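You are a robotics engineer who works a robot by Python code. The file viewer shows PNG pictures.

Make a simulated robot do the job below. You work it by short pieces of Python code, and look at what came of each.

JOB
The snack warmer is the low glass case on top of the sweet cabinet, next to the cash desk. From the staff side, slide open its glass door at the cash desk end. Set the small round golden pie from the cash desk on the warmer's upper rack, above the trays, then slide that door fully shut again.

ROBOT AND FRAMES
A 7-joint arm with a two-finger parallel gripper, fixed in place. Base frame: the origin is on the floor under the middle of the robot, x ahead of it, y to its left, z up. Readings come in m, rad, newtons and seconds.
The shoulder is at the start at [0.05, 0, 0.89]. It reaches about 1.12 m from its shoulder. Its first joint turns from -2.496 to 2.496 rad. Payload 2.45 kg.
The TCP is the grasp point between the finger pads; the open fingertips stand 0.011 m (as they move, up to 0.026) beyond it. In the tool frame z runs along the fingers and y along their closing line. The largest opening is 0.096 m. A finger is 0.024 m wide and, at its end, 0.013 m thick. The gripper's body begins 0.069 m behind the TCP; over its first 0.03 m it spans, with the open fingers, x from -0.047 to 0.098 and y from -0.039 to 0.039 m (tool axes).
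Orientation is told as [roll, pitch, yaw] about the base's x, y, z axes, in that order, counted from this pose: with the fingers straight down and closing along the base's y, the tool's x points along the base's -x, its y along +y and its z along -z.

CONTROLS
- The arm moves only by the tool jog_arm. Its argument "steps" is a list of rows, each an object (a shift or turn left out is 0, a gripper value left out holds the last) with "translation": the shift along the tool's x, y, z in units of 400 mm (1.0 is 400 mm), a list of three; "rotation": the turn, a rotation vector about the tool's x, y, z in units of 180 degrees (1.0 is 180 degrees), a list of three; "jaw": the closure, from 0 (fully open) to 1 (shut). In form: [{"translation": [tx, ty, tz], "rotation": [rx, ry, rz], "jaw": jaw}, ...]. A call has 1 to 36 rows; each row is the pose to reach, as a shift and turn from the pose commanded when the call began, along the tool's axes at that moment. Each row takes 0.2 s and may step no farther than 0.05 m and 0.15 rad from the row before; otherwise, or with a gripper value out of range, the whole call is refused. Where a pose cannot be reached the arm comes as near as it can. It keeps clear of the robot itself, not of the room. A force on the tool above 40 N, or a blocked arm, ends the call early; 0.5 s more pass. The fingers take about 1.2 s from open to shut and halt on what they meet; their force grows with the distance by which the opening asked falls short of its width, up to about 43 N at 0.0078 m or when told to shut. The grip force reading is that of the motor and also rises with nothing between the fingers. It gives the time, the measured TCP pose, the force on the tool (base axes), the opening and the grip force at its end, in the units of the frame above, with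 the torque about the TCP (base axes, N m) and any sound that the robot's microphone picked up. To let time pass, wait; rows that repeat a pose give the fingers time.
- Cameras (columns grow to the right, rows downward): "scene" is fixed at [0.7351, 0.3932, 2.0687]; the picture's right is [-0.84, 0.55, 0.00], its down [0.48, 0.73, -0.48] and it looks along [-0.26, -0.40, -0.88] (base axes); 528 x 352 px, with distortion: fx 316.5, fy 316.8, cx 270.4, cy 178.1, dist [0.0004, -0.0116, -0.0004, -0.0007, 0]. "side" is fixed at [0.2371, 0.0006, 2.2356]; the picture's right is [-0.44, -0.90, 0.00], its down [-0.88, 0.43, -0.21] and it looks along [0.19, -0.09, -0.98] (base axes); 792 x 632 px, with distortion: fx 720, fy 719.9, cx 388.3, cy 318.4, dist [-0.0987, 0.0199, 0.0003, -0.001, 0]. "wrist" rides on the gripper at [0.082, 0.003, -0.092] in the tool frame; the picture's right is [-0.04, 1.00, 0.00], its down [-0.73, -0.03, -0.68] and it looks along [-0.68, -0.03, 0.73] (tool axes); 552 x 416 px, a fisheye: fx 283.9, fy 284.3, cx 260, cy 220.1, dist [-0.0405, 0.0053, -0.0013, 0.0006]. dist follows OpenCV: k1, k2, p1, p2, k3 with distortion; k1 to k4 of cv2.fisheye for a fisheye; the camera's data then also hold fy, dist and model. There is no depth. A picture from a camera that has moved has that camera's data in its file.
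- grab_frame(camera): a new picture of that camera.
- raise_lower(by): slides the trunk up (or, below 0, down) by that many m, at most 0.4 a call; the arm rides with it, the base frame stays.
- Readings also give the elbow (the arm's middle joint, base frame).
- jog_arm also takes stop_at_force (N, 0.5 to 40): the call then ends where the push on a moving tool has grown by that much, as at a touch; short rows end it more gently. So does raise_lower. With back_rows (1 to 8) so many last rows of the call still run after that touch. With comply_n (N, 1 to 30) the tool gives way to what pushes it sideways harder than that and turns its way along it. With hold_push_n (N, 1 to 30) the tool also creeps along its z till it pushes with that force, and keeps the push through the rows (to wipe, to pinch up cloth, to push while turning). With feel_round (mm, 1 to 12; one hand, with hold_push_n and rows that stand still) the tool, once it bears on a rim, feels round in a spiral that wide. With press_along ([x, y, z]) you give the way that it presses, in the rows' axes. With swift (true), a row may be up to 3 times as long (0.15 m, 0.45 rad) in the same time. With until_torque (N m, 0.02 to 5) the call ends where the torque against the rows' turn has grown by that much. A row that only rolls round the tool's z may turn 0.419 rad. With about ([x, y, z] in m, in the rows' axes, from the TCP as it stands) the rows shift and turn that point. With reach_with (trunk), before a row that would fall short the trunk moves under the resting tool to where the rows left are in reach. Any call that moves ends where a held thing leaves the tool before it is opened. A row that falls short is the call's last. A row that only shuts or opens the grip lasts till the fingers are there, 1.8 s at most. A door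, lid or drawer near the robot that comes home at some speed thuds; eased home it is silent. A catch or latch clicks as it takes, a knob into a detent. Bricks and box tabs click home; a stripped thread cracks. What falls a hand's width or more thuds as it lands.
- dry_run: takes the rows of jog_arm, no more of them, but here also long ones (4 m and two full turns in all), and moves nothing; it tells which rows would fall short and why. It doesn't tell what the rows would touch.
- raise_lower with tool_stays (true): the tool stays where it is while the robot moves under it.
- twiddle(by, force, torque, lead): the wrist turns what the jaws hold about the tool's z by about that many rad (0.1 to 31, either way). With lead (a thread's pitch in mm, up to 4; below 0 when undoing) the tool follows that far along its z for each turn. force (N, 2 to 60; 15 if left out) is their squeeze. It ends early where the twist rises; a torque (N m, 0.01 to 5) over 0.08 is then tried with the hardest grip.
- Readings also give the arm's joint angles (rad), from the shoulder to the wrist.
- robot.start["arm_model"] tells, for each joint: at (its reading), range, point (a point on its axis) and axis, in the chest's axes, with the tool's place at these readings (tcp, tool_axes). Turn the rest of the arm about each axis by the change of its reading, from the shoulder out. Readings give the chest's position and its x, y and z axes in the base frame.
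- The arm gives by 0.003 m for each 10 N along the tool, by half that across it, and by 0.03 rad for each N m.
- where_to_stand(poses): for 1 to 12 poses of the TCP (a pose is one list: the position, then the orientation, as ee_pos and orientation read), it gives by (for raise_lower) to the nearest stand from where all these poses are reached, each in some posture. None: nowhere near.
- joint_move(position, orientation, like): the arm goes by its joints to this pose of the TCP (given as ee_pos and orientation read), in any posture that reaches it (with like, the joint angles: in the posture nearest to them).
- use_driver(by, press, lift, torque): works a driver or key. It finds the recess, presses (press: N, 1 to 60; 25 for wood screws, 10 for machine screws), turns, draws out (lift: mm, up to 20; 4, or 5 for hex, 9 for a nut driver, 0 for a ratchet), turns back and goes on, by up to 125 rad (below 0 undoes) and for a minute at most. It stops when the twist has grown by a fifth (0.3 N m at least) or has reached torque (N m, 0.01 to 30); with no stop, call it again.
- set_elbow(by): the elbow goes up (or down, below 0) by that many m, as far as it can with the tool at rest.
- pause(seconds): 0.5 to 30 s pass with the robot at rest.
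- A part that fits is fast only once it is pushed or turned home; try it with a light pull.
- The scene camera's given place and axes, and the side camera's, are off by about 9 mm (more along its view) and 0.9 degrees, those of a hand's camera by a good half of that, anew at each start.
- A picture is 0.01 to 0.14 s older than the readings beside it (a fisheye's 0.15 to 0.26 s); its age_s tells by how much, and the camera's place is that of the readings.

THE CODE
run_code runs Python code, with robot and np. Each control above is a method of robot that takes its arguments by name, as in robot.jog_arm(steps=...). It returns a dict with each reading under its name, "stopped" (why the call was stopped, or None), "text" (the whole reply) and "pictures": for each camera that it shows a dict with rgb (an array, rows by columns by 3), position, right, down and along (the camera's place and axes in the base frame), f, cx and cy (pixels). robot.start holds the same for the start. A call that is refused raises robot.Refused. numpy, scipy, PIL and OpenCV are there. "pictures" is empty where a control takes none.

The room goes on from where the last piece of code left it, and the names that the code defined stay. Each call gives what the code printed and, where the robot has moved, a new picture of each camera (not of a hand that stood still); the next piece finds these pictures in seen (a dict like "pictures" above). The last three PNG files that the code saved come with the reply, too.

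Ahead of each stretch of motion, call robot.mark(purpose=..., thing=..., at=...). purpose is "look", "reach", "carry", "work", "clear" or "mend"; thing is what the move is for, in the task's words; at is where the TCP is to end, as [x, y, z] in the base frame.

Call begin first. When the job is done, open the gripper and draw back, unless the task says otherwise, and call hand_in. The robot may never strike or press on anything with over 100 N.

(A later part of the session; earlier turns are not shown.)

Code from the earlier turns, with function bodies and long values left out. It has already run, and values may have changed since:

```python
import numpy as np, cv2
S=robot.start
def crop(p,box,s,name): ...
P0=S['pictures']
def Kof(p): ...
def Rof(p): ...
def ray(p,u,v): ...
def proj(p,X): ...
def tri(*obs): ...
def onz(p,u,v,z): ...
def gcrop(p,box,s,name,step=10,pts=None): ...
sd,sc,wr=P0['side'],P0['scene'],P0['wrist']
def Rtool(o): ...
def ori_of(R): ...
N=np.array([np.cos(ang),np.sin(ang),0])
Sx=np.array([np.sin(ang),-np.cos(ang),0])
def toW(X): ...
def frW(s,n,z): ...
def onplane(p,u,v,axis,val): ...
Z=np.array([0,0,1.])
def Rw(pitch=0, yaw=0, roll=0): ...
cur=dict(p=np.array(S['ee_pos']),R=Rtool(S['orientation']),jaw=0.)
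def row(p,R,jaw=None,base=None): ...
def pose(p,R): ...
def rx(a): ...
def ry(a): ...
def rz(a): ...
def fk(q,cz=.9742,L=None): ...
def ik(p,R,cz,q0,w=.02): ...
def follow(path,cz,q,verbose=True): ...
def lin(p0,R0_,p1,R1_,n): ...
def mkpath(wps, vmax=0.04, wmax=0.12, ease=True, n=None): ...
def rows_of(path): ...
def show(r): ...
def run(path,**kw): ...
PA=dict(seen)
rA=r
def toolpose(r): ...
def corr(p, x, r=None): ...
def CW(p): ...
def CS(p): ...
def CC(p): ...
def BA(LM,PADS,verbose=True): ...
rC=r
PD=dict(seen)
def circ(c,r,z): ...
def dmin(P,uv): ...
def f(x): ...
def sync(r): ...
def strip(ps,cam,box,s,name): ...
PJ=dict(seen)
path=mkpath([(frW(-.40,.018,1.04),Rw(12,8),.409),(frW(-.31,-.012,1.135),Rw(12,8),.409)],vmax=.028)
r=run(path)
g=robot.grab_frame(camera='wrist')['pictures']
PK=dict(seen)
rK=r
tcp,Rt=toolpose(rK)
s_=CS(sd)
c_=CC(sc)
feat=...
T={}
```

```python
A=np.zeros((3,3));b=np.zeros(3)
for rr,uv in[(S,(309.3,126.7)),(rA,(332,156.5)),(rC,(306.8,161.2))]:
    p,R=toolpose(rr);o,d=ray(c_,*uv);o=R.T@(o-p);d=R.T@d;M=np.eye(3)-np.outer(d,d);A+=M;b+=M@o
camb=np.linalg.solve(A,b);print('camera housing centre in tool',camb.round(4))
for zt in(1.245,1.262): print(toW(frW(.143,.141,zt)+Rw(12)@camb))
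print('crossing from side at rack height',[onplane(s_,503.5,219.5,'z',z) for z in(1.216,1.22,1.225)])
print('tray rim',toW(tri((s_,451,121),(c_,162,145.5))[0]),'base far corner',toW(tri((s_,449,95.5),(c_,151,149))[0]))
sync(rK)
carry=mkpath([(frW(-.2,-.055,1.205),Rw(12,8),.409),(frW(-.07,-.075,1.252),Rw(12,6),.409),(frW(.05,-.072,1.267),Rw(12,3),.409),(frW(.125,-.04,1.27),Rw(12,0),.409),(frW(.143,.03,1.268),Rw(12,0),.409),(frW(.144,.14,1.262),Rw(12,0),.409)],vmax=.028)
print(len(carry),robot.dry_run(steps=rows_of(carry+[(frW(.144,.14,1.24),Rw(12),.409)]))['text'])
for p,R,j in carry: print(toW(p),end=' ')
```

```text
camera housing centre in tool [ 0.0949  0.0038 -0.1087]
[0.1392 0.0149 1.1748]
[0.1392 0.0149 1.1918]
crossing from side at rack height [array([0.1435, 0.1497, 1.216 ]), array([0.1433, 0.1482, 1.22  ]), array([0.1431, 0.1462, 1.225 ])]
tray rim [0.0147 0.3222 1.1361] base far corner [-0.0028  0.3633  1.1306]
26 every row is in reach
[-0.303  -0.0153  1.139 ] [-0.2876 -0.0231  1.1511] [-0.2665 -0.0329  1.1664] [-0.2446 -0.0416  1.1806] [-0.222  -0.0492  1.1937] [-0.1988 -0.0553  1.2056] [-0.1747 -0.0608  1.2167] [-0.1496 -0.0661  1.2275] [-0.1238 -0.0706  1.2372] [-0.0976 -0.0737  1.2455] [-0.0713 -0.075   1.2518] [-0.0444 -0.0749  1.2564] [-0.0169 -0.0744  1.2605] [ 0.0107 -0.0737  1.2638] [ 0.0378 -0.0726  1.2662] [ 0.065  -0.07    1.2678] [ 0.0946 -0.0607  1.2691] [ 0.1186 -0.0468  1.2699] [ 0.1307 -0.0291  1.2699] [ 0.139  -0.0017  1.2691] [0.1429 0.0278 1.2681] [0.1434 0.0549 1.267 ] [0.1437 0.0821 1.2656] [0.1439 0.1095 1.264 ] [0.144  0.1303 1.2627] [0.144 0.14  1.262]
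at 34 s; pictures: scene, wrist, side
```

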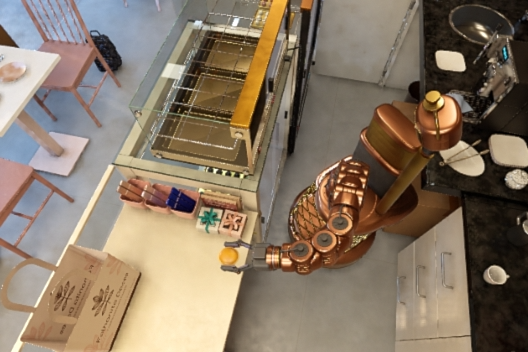

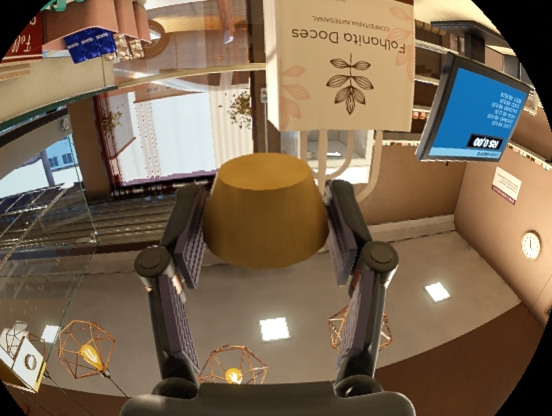

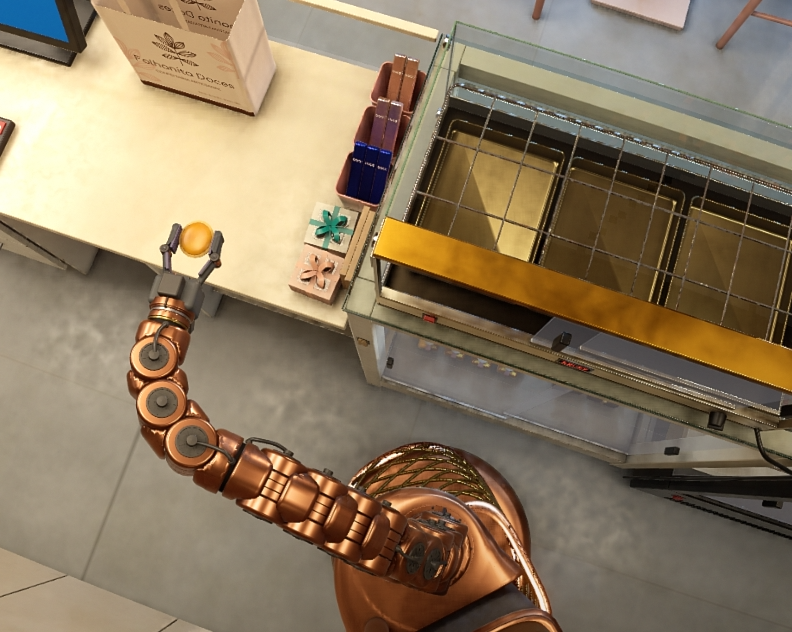

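```python
robot.mark(purpose='carry',thing='small round golden pie',at=list(map(float,frW(.144,.142,1.246))))
r=run(carry); print(r['text'])
```

```text
stopped None | W [0.1448 0.1419 1.2625] F [0.9, 0.1, -1.0] M [0.01, -0.01, -0.04] w 0.0568 gf 2.5 q [-0.555, -0.115, 0.309, 0.3, -1.831, 0.438, 0.819] chest [-0.0005, -0.0, 0.7118] t 39.6
t: 39.6
ee_pos: [0.4862, -0.3023, 1.2625]
orientation: [-0.01, -1.356, -0.767]
force: [0.9, 0.1, -1.0]
moment: [0.01, -0.01, -0.04]
grip_width: 0.0568
grasp_force: 2.5
joint angles: [-0.555, -0.115, 0.309, 0.3, -1.831, 0.438, 0.819]
elbow: [0.1109, -0.1509, 1.1963]
joints allow a turn about the tool's z of: [2.094, -3.84]
trunk travel left (down, up): [-0.288, 0.352]
chest position: [-0.0005, -0.0, 0.7118]
chest axes: [[1.0, 0.0, 0.0], [0.0, 1.0, 0.0], [0.0, 0.0, 1.0]]
stops so far: 1
at 40 s; pictures: scene, wrist, side
```

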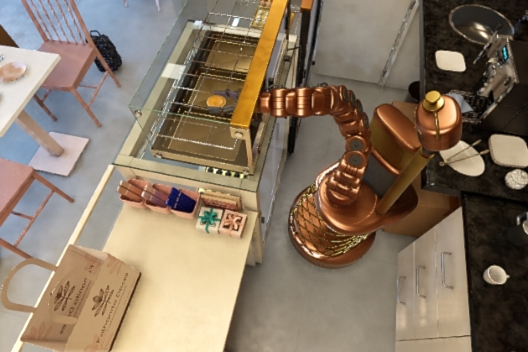

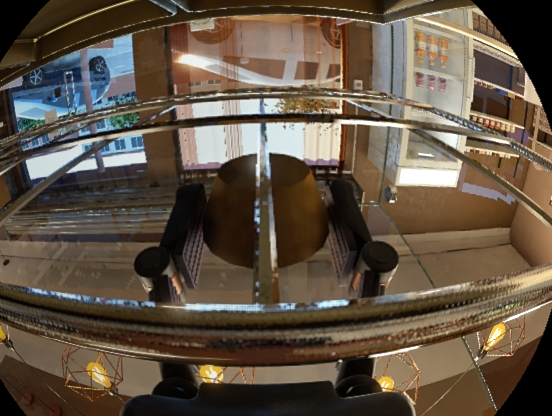

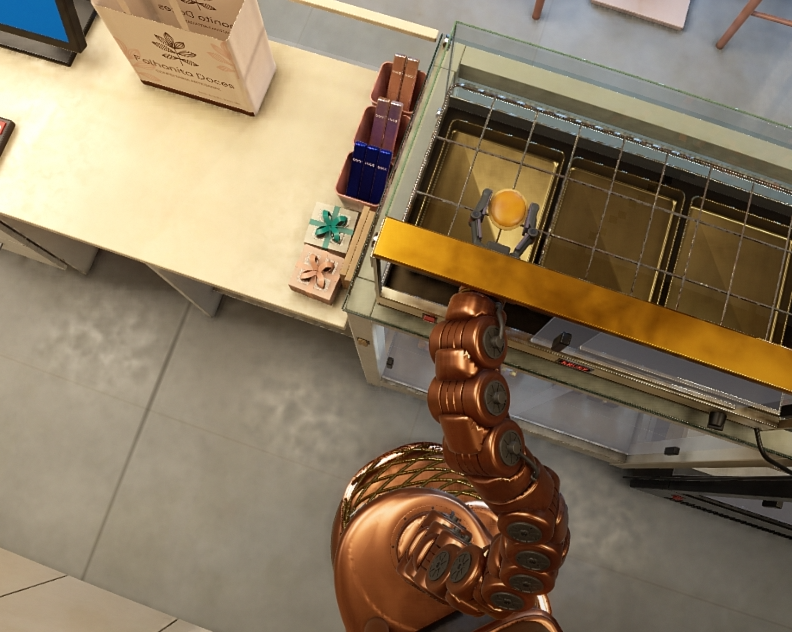

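```python
PL=dict(seen); rL=r; wl=PL['wrist']; w=CW(wl); tcp,Rt=toolpose(rL)
gcrop(wl,(160,80,380,330),5,'a.png')
gcrop(PL['side'],(460,170,560,265),10,'b.png',pts=proj(s_,[frW(.1433,.148,1.22),frW(.1433,.148,1.262)]))
print('cam',toW(w['position']))
print('crossing',tri((w,263,120),(s_,503.5,219.5)), toW(tri((w,263,120),(s_,503.5,219.5))[0]))
print('long wire',onplane(w,250,117.5,'n',.148),onplane(w,250,124,'n',.148))
print('rail',onplane(w,265,304,'n',.056),onplane(w,265,365,'n',.056))
print('pie',toW(tcp+Rt@T['pie']))
```

```text
cam [0.1437 0.0404 1.1969]
crossing (array([ 0.4924, -0.3067,  1.2169]), [0.0001, 0.0001]) [0.1435 0.1494 1.2169]
long wire [0.1486 0.148  1.2154] [0.1487 0.148  1.218 ]
rail [0.144 0.056 1.214] [0.1443 0.056  1.224 ]
pie [0.1449 0.148  1.2626]
at 40 s; pictures: a.png, b.png
```

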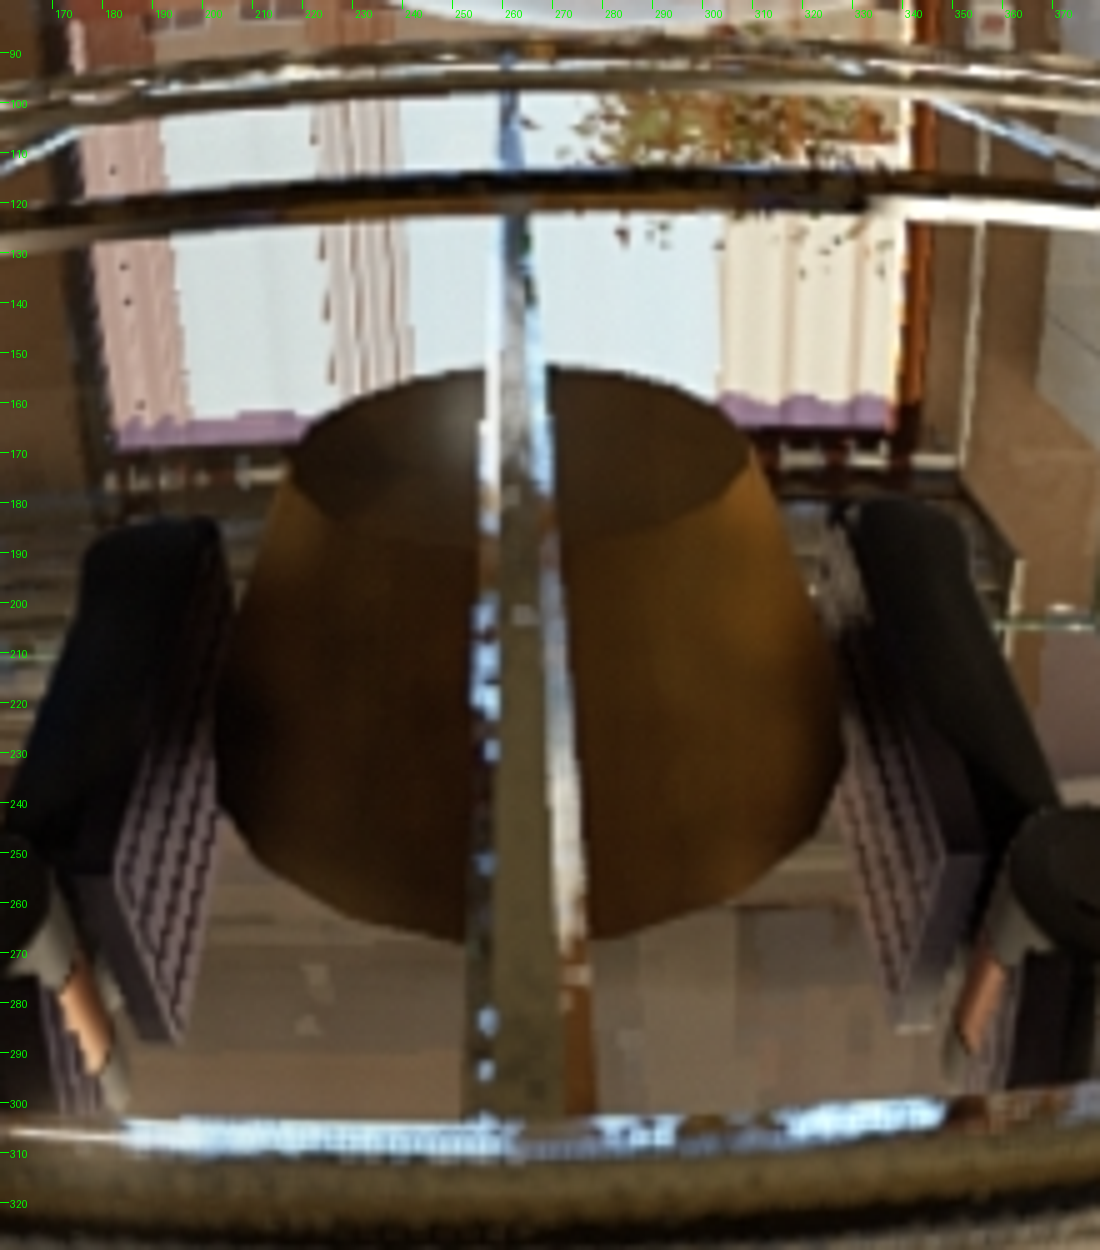

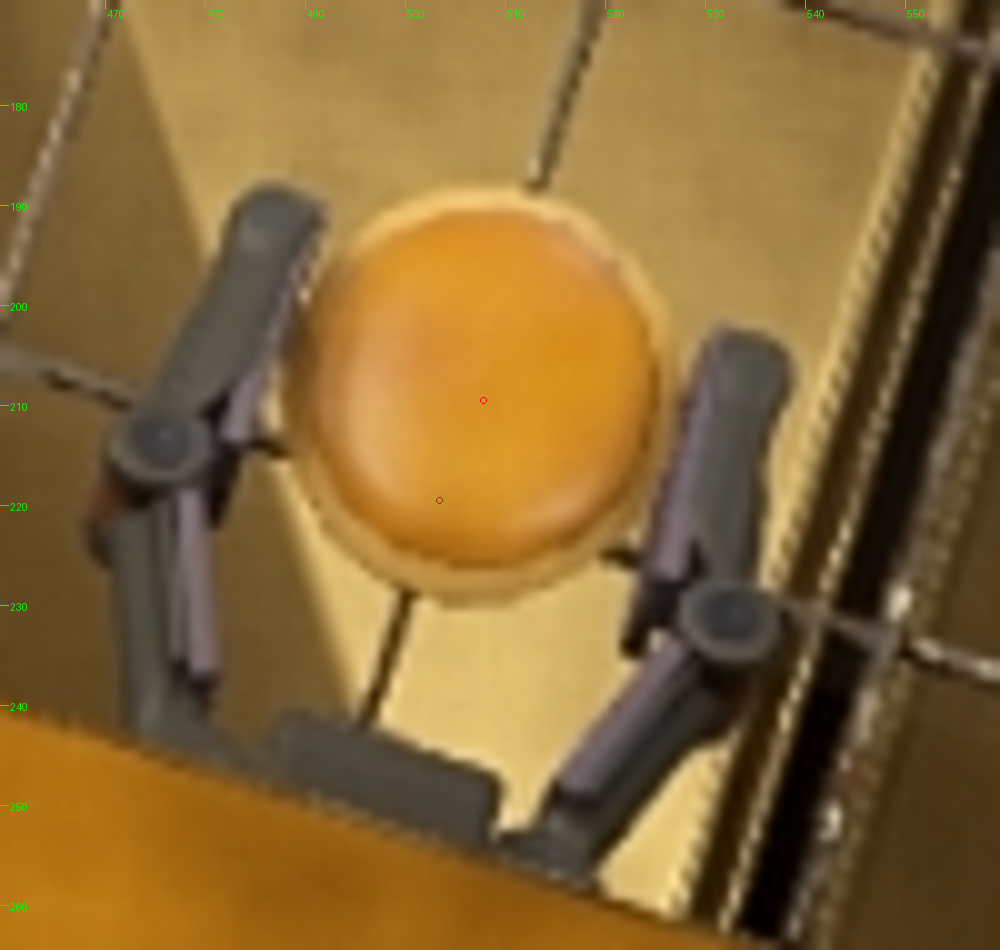

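```python
print('base',onplane(w,263,168.5,'n',.148))
sync(rL)
path=mkpath([(cur['p']-Z*.017-Sx*.0005,cur['R'],.409)],vmax=.005)
r=run(path,stop_at_force=4); print(r['text'])
g=robot.grab_frame(camera='wrist')['pictures']
strip([PL,g],'wrist',(170,105,370,295),4,'a.png')
```

```text
base [0.1444 0.148  1.2366]
stopped None | W [0.143  0.1414 1.2483] F [1.0, 0.9, 2.1] M [0.01, -0.04, 0.05] w 0.0568 gf 2.4 q [-0.506, -0.122, 0.325, 0.325, -1.861, 0.433, 0.883] chest [-0.0005, -0.0, 0.7119] t 41.2
t: 41.2
ee_pos: [0.4871, -0.3007, 1.2483]
orientation: [-0.003, -1.363, -0.774]
force: [1.0, 0.9, 2.1]
moment: [0.01, -0.04, 0.05]
grip_width: 0.0568
grasp_force: 2.4
joint angles: [-0.506, -0.122, 0.325, 0.325, -1.861, 0.433, 0.883]
elbow: [0.1048, -0.154, 1.1919]
joints allow a turn about the tool's z of: [2.094, -3.84]
trunk travel left (down, up): [-0.288, 0.352]
chest position: [-0.0005, -0.0, 0.7119]
chest axes: [[1.0, 0.0, 0.0001], [0.0, 1.0, -0.0001], [-0.0001, 0.0001, 1.0]]
stops so far: 1
at 41 s; pictures: scene, wrist, side, a.png
```

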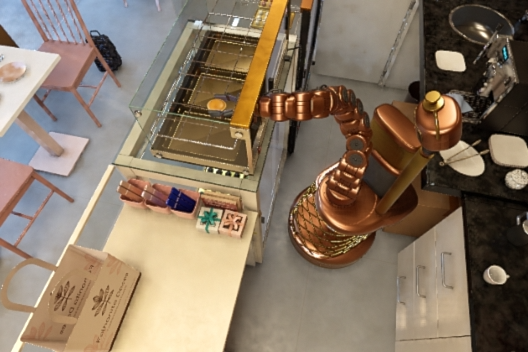

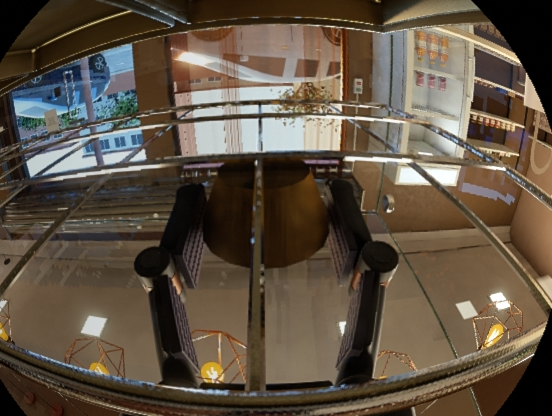

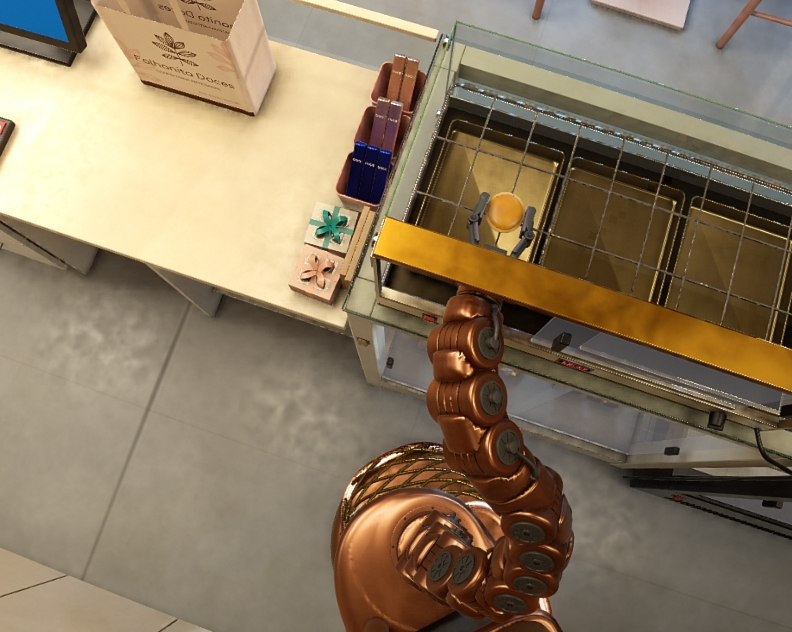

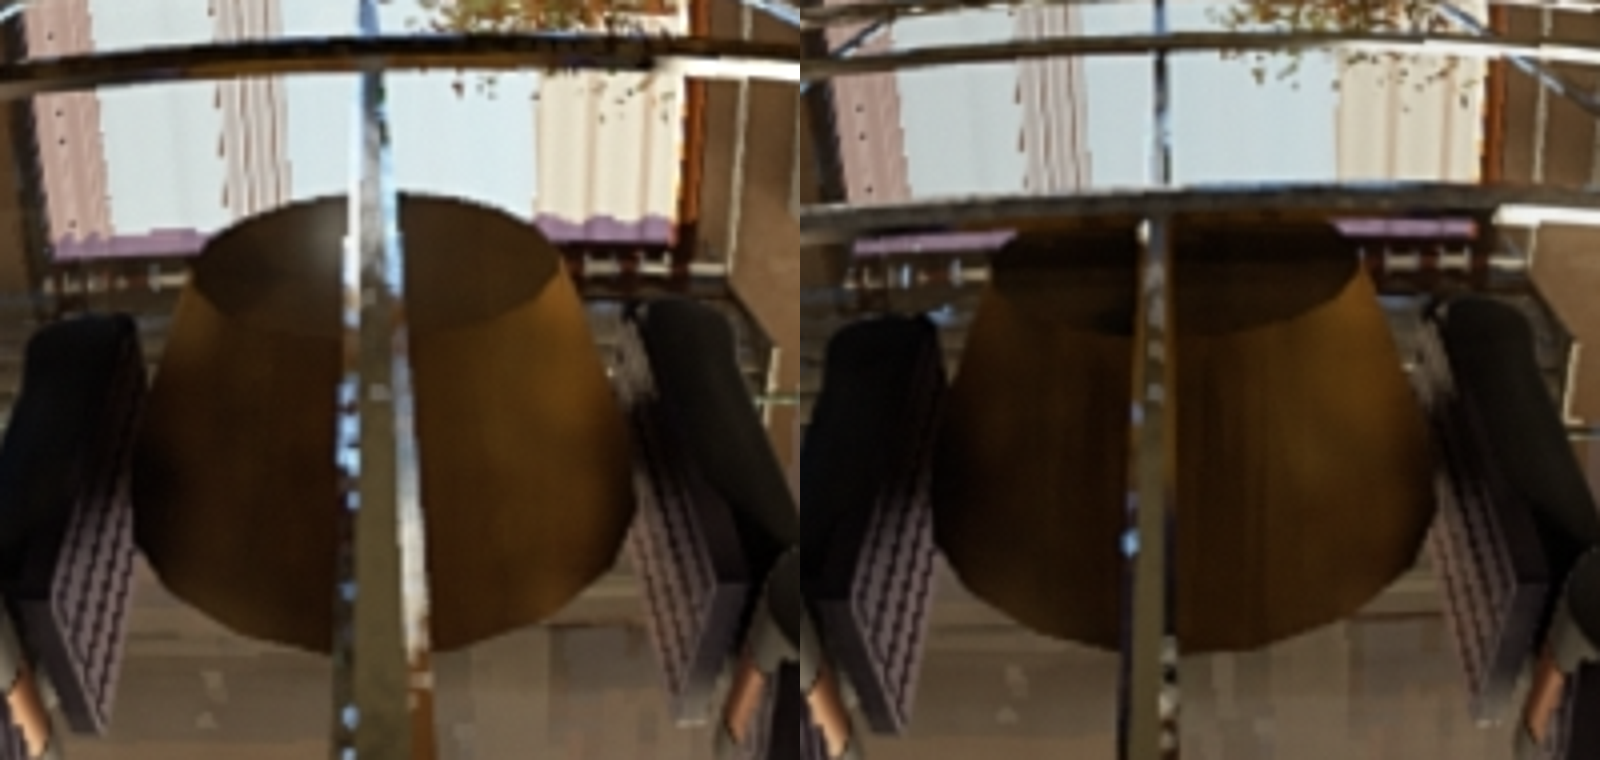

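```python
sync(r); rM=r
robot.mark(purpose='clear',thing='small round golden pie',at=list(map(float,frW(.144,-.055,1.25))))
r=run([(cur['p'],cur['R'],.14)])
g=robot.grab_frame(camera='wrist')['pictures']; g2=robot.grab_frame(camera='side')['pictures']
gcrop(g['wrist'],(130,105,400,295),4,'a.png'); gcrop(g2['side'],(460,170,560,265),8,'b.png')
```

```text
stopped None | W [0.1432 0.1414 1.2481] F [-0.1, -0.2, -1.2] M [0.03, 0.02, 0.01] w 0.0827 gf 0.1 q [-0.506, -0.122, 0.325, 0.326, -1.859, 0.433, 0.885] chest [-0.0005, -0.0, 0.7118] t 42.0
at 42 s; pictures: scene, wrist, side, a.png, b.png
```

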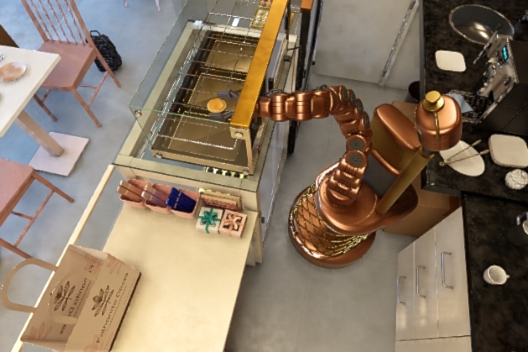

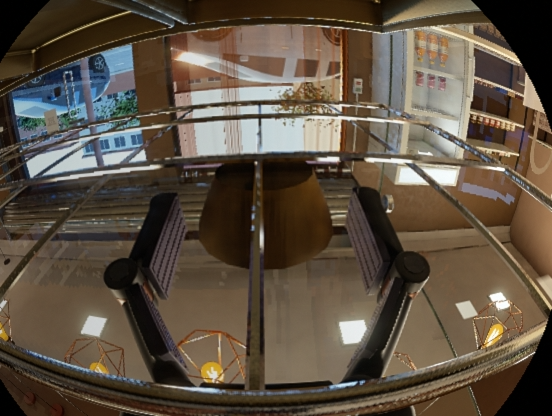

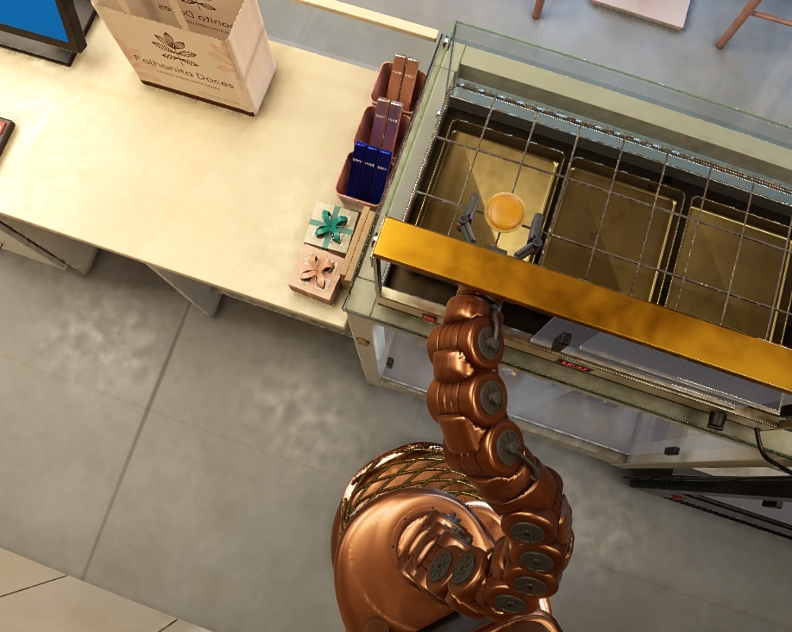

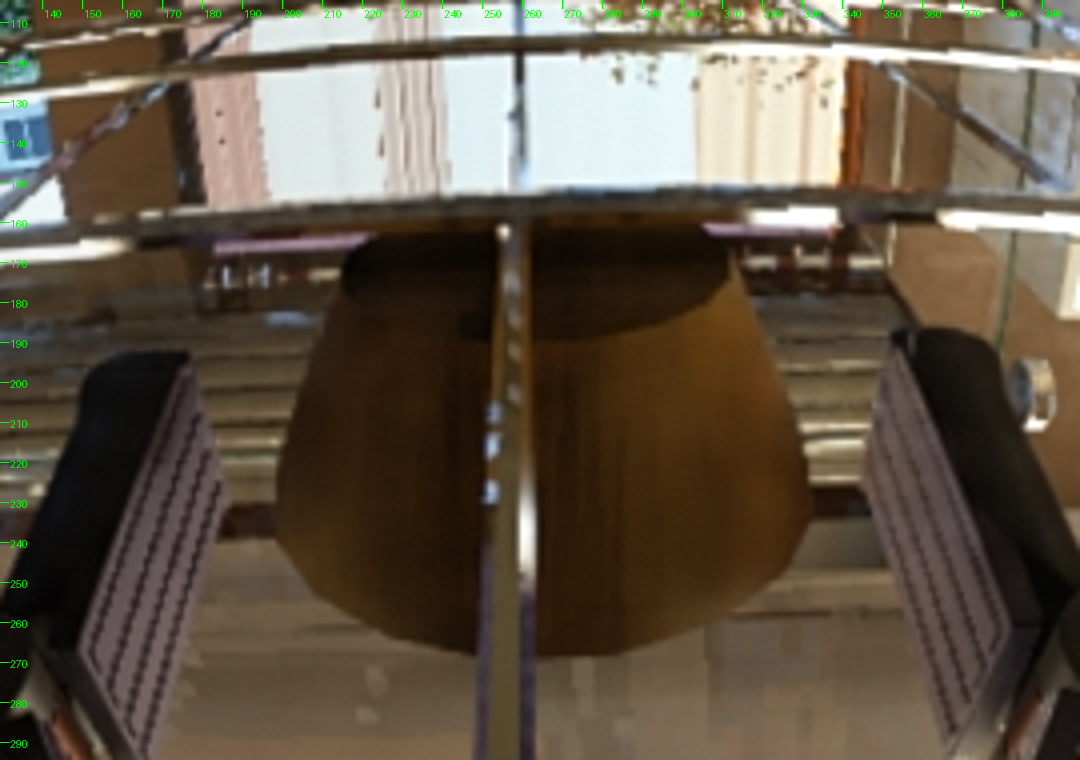

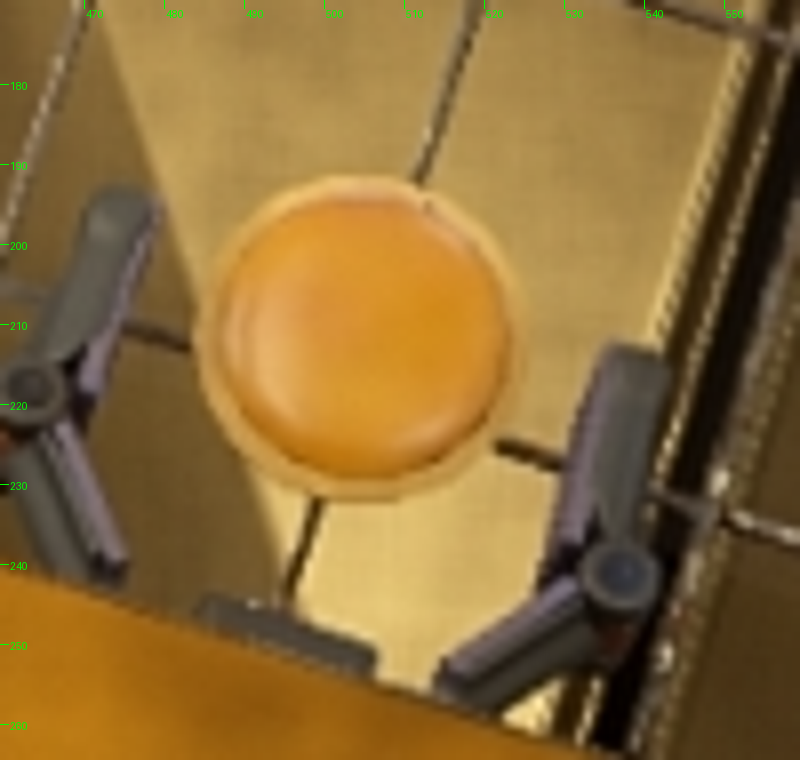

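```python
print('handle top centre',onplane(s_,564,338,'z',1.274))
gcrop(seen['side'],(525,305,605,375),10,'a.png',pts=proj(s_,[frW(s,n,1.274) for s in(.265,.278) for n in(-.013,.001)]))
sync(r); rN=r
out=mkpath([(frW(.1435,.09,1.252),Rw(12),.14),(frW(.144,.0,1.255),Rw(12),.3),(frW(.16,-.045,1.254),Rw(13),.45)],vmax=.03)
save=dict(cur); cur.update(p=out[-1][0],R=out[-1][1],jaw=out[-1][2])
toh=mkpath([(frW(.21,-.06,1.25),Rw(14),.62),(frW(.2712,-.054,1.247),Rw(14),.68)],vmax=.03)
cur.update(save)
d=robot.dry_run(steps=rows_of(out+toh+[(frW(.2712,-.0305,1.247),Rw(14),.68)]+[(frW(s,-.0305,1.247),Rw(14),.68) for s in(.22,.17,.12,.07,.03)]))['text'];print(len(out),len(toh),d)
if 'every row' in d:
    r=run(out)
    if not r['stopped']:
        robot.mark(purpose='reach',thing="handle of the warmer's glass door",at=list(map(float,frW(.2712,-.0305,1.247))))
        r=run(toh)
```

```text
handle top centre [ 0.2676 -0.0081  1.274 ]
9 6 every row is in reach
stopped None | W [ 0.1597 -0.0435  1.2521] F [1.6, 0.5, 0.2] M [-0.01, 0.02, -0.02] w 0.0524 gf 0.2 q [-0.841, -0.211, 0.079, 0.419, -1.555, 0.583, 1.061] chest [0.0, -0.0001, 0.7127] t 44.3
stopped None | W [ 0.2693 -0.0535  1.2456] F [-0.4, -0.1, -0.4] M [0.03, 0.0, 0.01] w 0.0305 gf 0.2 q [-0.922, -0.29, 0.03, 0.435, -1.525, 0.613, 0.899] chest [0.0, -0.0001, 0.7127] t 46.3
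at 46 s; pictures: scene, wrist, side, a.png
```

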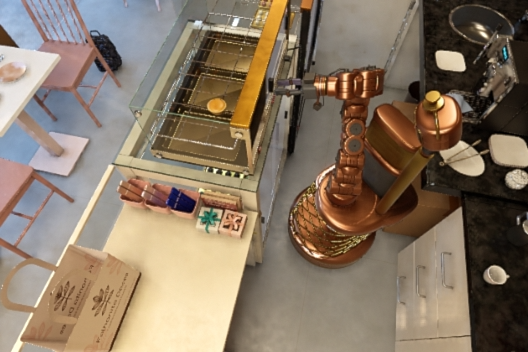

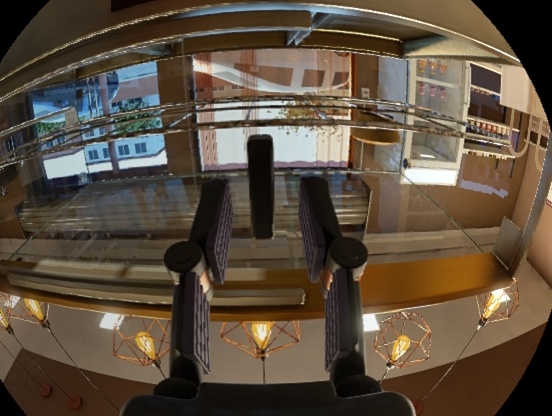

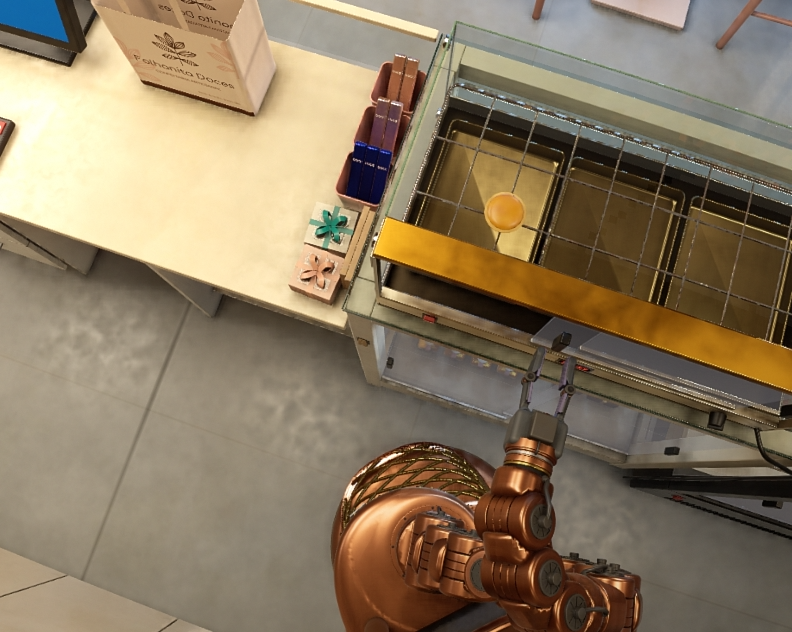

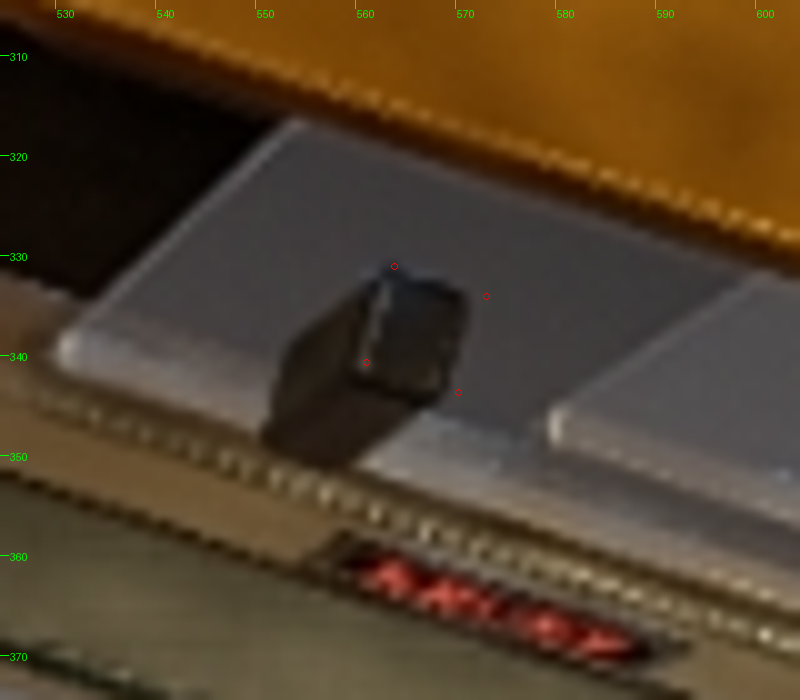

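```python
sync(r); rO=r
path=mkpath([(frW(.2712,-.0308,1.2465),Rw(14),.68)],vmax=.008,ease=False)
r=run(path,stop_at_force=6)
if not r['stopped']:
    r=run([(cur['p'],cur['R'],.91)])
    if not r['stopped'] and .011<r['grip_width']<.017 and r['grasp_force']>15:
        rP=r; sync(r)
        path=mkpath([(frW(.044,-.0307,toW(cur['p'])[2]),cur['R'],.91)],vmax=.023)
        d=robot.dry_run(steps=rows_of(path))['text'];print(len(path),d)
        if 'every row' in d:
            robot.mark(purpose='work',thing="warmer's glass door at the cash desk end",at=list(map(float,frW(.032,-.0307,1.2465))))
            r=run(path); print(r['text'])
```

```text
stopped None | W [ 0.2716 -0.0294  1.2466] F [0.2, 0.1, -0.3] M [-0.02, 0.0, 0.0] w 0.0305 gf 0.1 q [-0.901, -0.293, 0.091, 0.433, -1.63, 0.613, 0.876] chest [0.0, -0.0002, 0.7127] t 47.5
stopped None | W [ 0.2717 -0.0298  1.2466] F [-0.3, -1.5, 1.2] M [0.08, 0.0, 0.04] w 0.0139 gf 25.9 q [-0.901, -0.293, 0.089, 0.433, -1.63, 0.613, 0.88] chest [0.0, -0.0001, 0.7128] t 48.7
12 every row is in reach
stopped None | W [ 0.0448 -0.0295  1.2472] F [3.7, -4.7, 3.5] M [0.23, 0.14, -0.11] w 0.0139 gf 25.4 q [-0.766, -0.115, 0.086, 0.37, -1.501, 0.546, 1.145] chest [0.0, -0.0001, 0.7129] t 51.5
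t: 51.5
ee_pos: [0.4347, -0.1107, 1.2472]
orientation: [0.007, -1.317, -0.79]
force: [3.7, -4.7, 3.5]
moment: [0.23, 0.14, -0.11]
grip_width: 0.0139
grasp_force: 25.4
joint angles: [-0.766, -0.115, 0.086, 0.37, -1.501, 0.546, 1.145]
elbow: [0.0663, -0.0409, 1.2273]
joints allow a turn about the tool's z of: [1.92, -4.014]
trunk travel left (down, up): [-0.288, 0.352]
chest position: [0.0, -0.0001, 0.7129]
chest axes: [[1.0, -0.0001, -0.0001], [0.0001, 1.0, 0.0003], [0.0001, -0.0003, 1.0]]
stops so far: 1
at 51 s; pictures: scene, wrist, side
```

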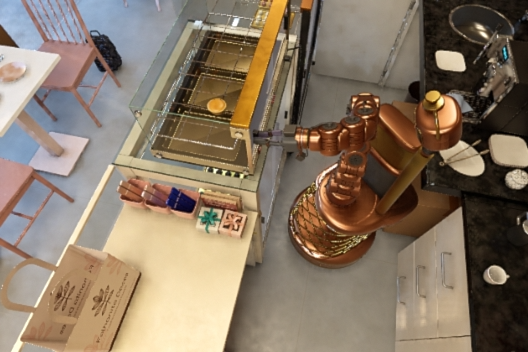

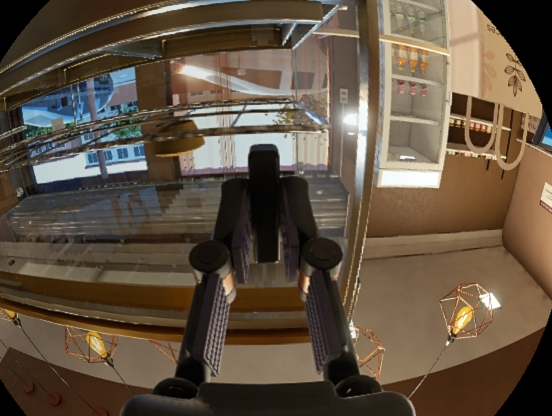

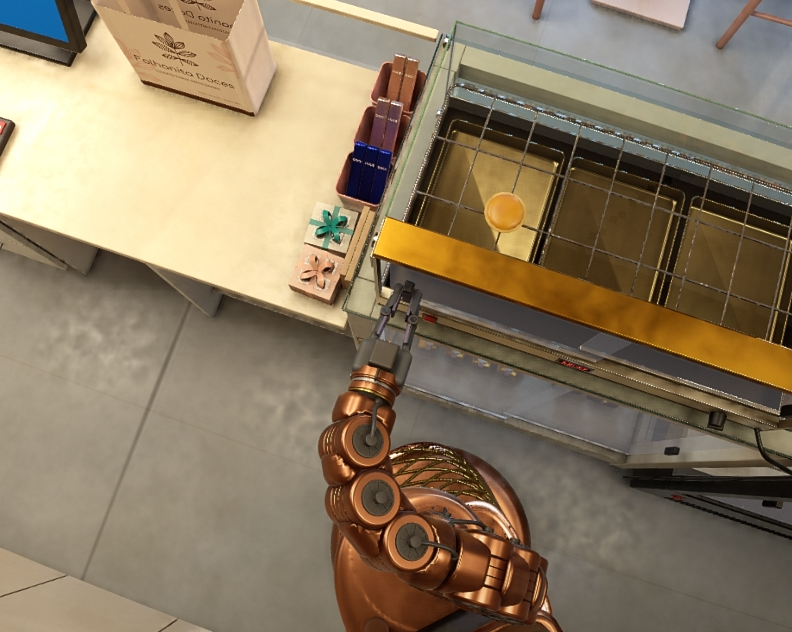

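```python
path=mkpath([(cur['p']-Sx*.018+N*.001+Z*.0005,cur['R'],.91)],vmax=.003,ease=False)
r=run(path,stop_at_force=7); rQ=r
F=np.array(r['force']);print('F in W',F@Sx,F@N,F[2])
g=robot.grab_frame(camera='wrist')['pictures']; g2=robot.grab_frame(camera='side')['pictures']
strip([PD,g],'wrist',(230,0,380,340),4,'a.png'); strip([PD,g2],'side',(365,250,435,325),10,'b.png'); strip([PD,g2],'side',(565,320,635,375),10,'c.png')
```

```text
stopped stopped in row 7: the force on the tool changed by as much as was asked; the commanded pose now lies on the row's line, as far along as the tool got | W [ 0.0328 -0.0293  1.2467] F [-0.4, -6.1, 2.8] M [0.01, 0.01, -0.08] w 0.0139 gf 25.3 q [-0.759, -0.103, 0.08, 0.367, -1.496, 0.543, 1.157] chest [-0.0002, -0.0001, 0.7129] t 53.5
heard thud
t: 53.5
ee_pos: [0.4433, -0.1023, 1.2467]
orientation: [0.002, -1.325, -0.786]
force: [-0.4, -6.1, 2.8]
moment: [0.01, 0.01, -0.08]
grip_width: 0.0139
grasp_force: 25.3
joint angles: [-0.759, -0.103, 0.08, 0.367, -1.496, 0.543, 1.157]
elbow: [0.0776, -0.0285, 1.2315]
joints allow a turn about the tool's z of: [1.92, -4.014]
trunk travel left (down, up): [-0.289, 0.351]
chest position: [-0.0002, -0.0001, 0.7129]
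chest axes: [[1.0, 0.0, 0.0001], [0.0, 1.0, 0.0003], [-0.0001, -0.0003, 1.0]]
heard: thud
stops so far: 1
stopped in row 7: the force on the tool changed by as much as was asked; the commanded pose now lies on the row's line, as far along as the tool got
F in W 4.617234671749455 4.006387897594877 2.8
at 53 s; pictures: scene, wrist, side, a.png, b.png, c.png
```

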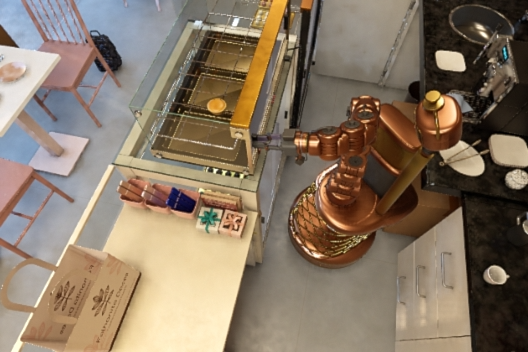

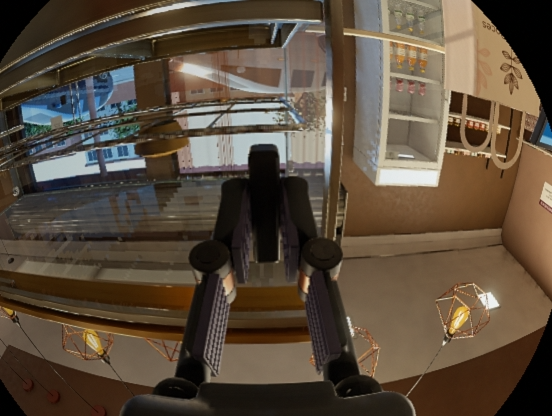

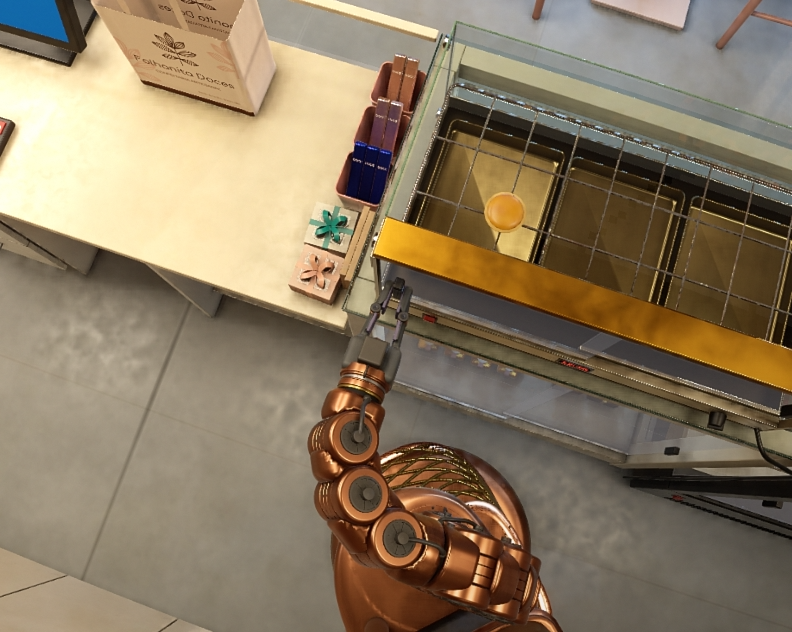

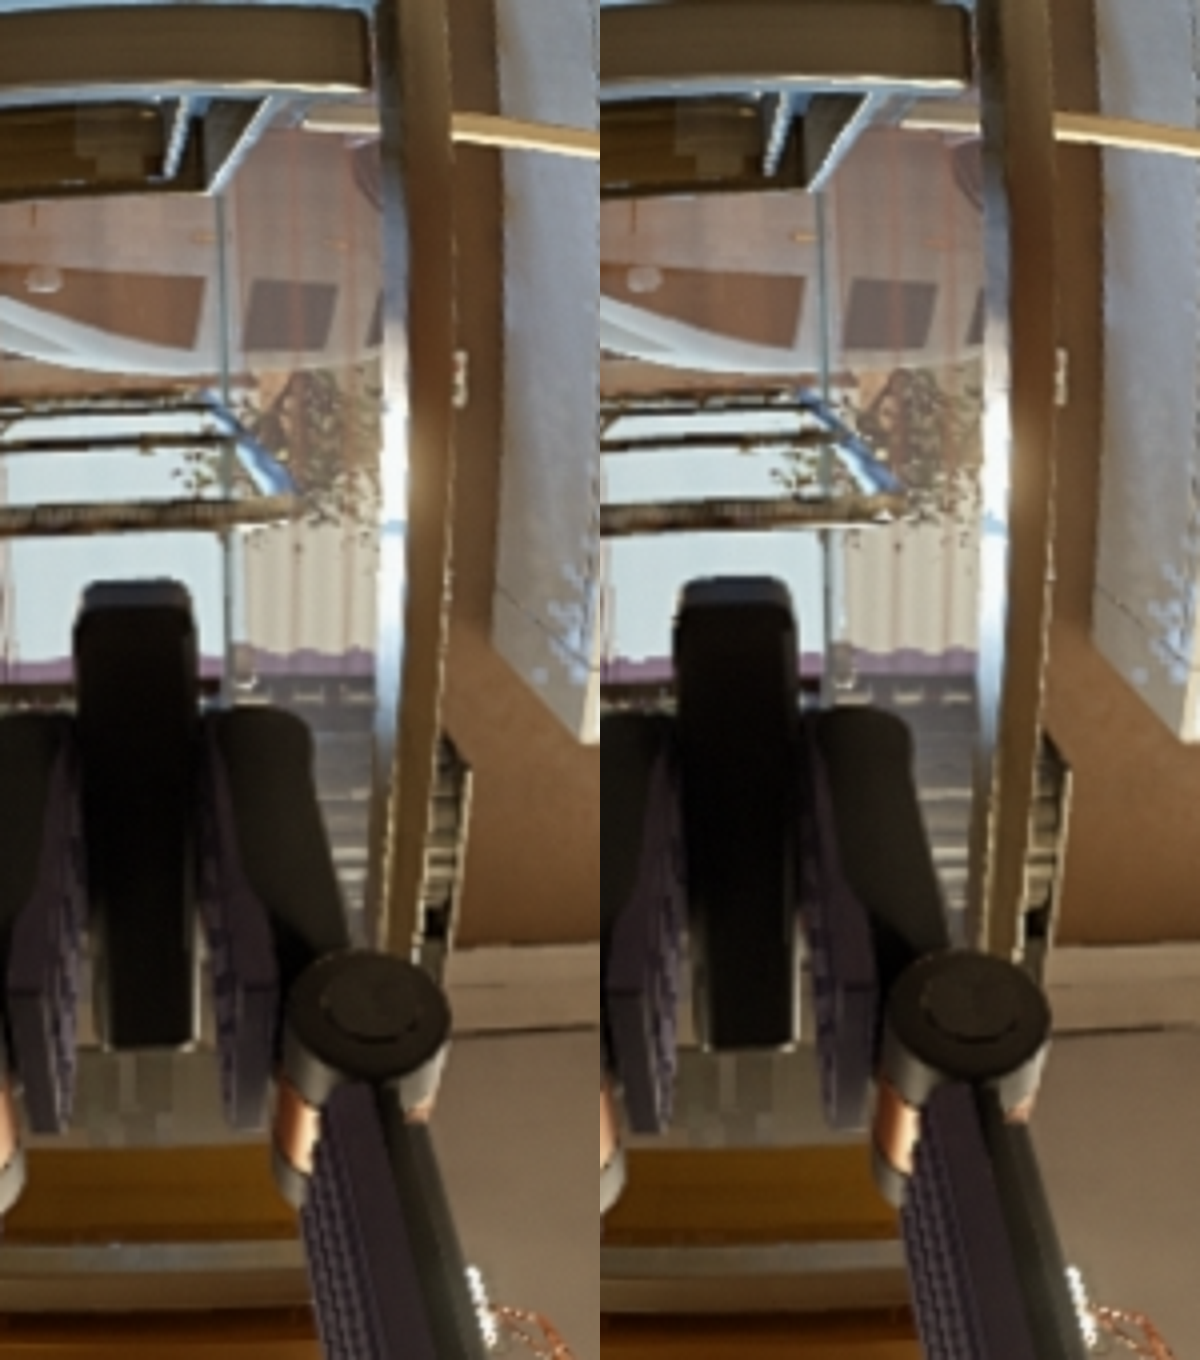

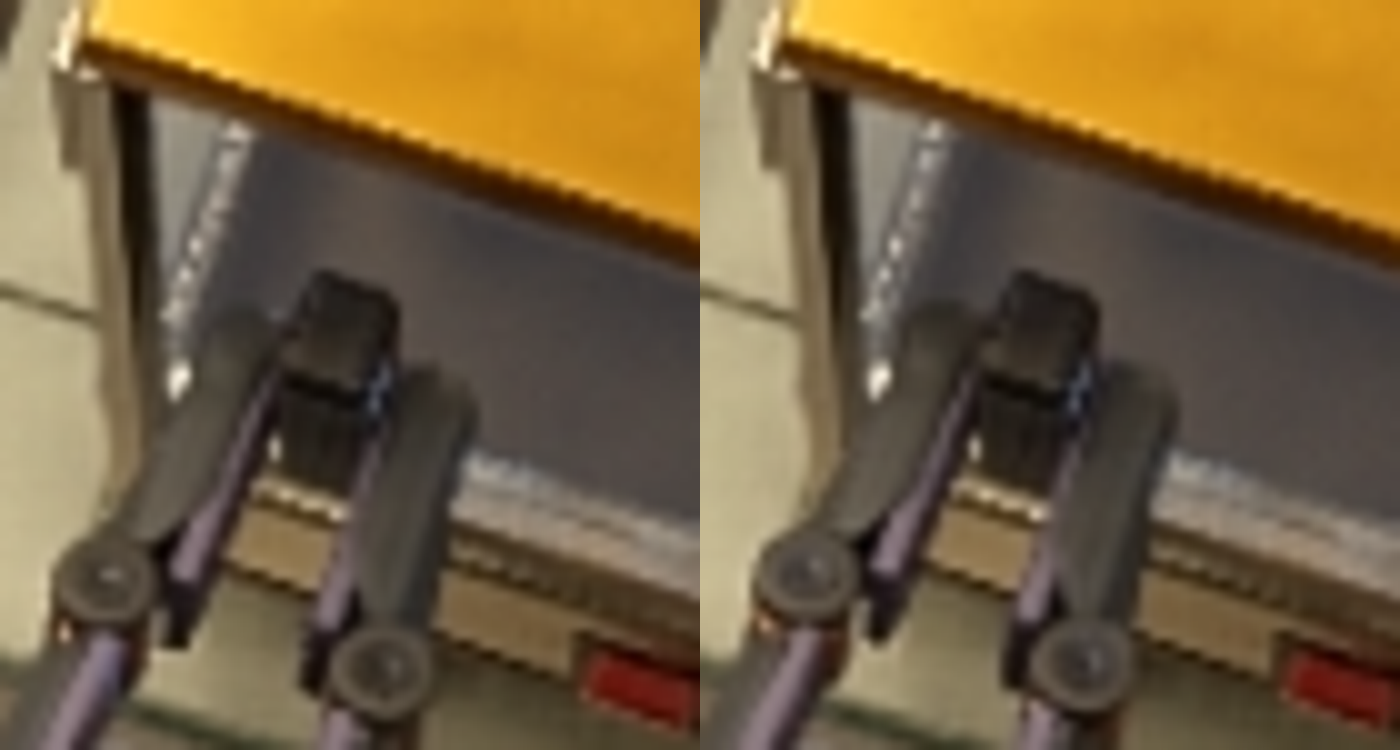

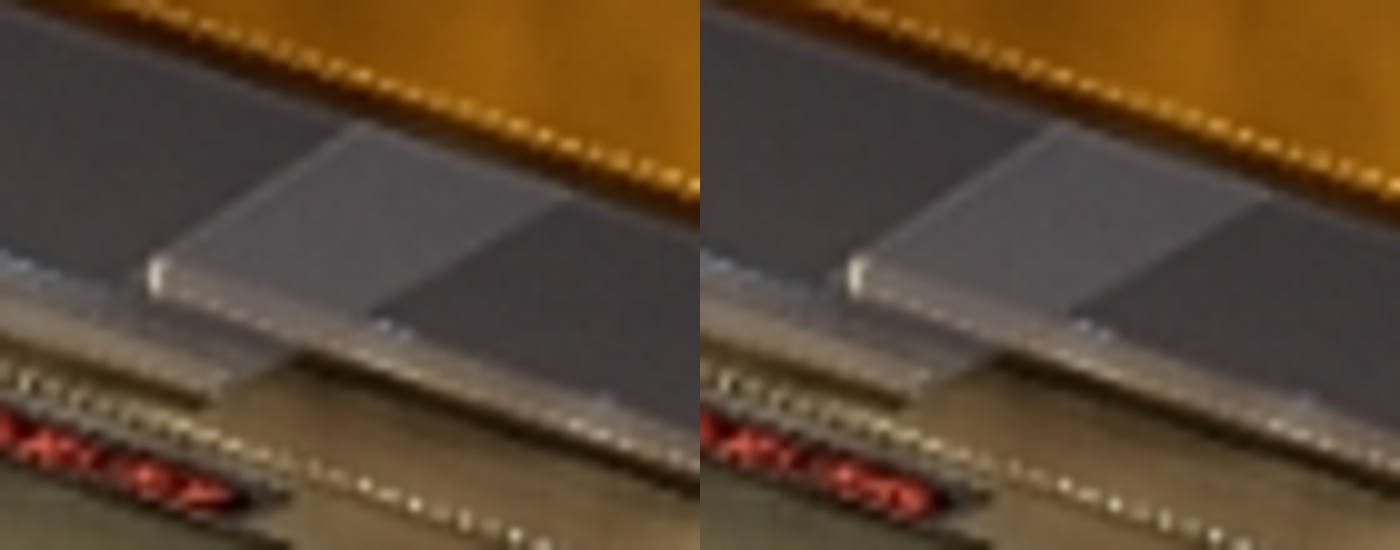

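```python
sync(rQ); p0=cur['p'].copy()
path=[(p0,cur['R'],.72),(p0-N*.009,cur['R'],.7),(p0-N*.028,Rw(15),.62),(p0-N*.05-Sx*.003,Rw(17),.35),(p0-N*.066-Sx*.008,Rw(19),.05),(p0-N*.072-Sx*.01,Rw(20),0.)]
d=robot.dry_run(steps=rows_of(path))['text'];print(d)
if 'every row' in d:
    robot.mark(purpose='clear',thing="handle of the warmer's glass door",at=list(map(float,path[-1][0])))
    r=run(path)
    g2=robot.grab_frame(camera='side')['pictures']; g3=robot.grab_frame(camera='scene')['pictures']
    strip([PA,g2],'side',(365,250,445,330),9,'a.png')
    strip([P0,g2],'side',(280,40,640,380),2.2,'b.png')
    strip([P0,g3],'scene',(100,20,300,250),4,'c.png')
```

```text
every row is in reach
stopped None | W [ 0.0207 -0.1045  1.2461] F [0.1, -0.1, -1.3] M [-0.03, -0.02, -0.03] w 0.0961 gf 0.1 q [-0.84, -0.087, -0.017, 0.332, -1.248, 0.593, 1.105] chest [-0.0001, 0.0002, 0.7133] t 56.0
at 56 s; pictures: scene, wrist, side, a.png, b.png, c.png
```

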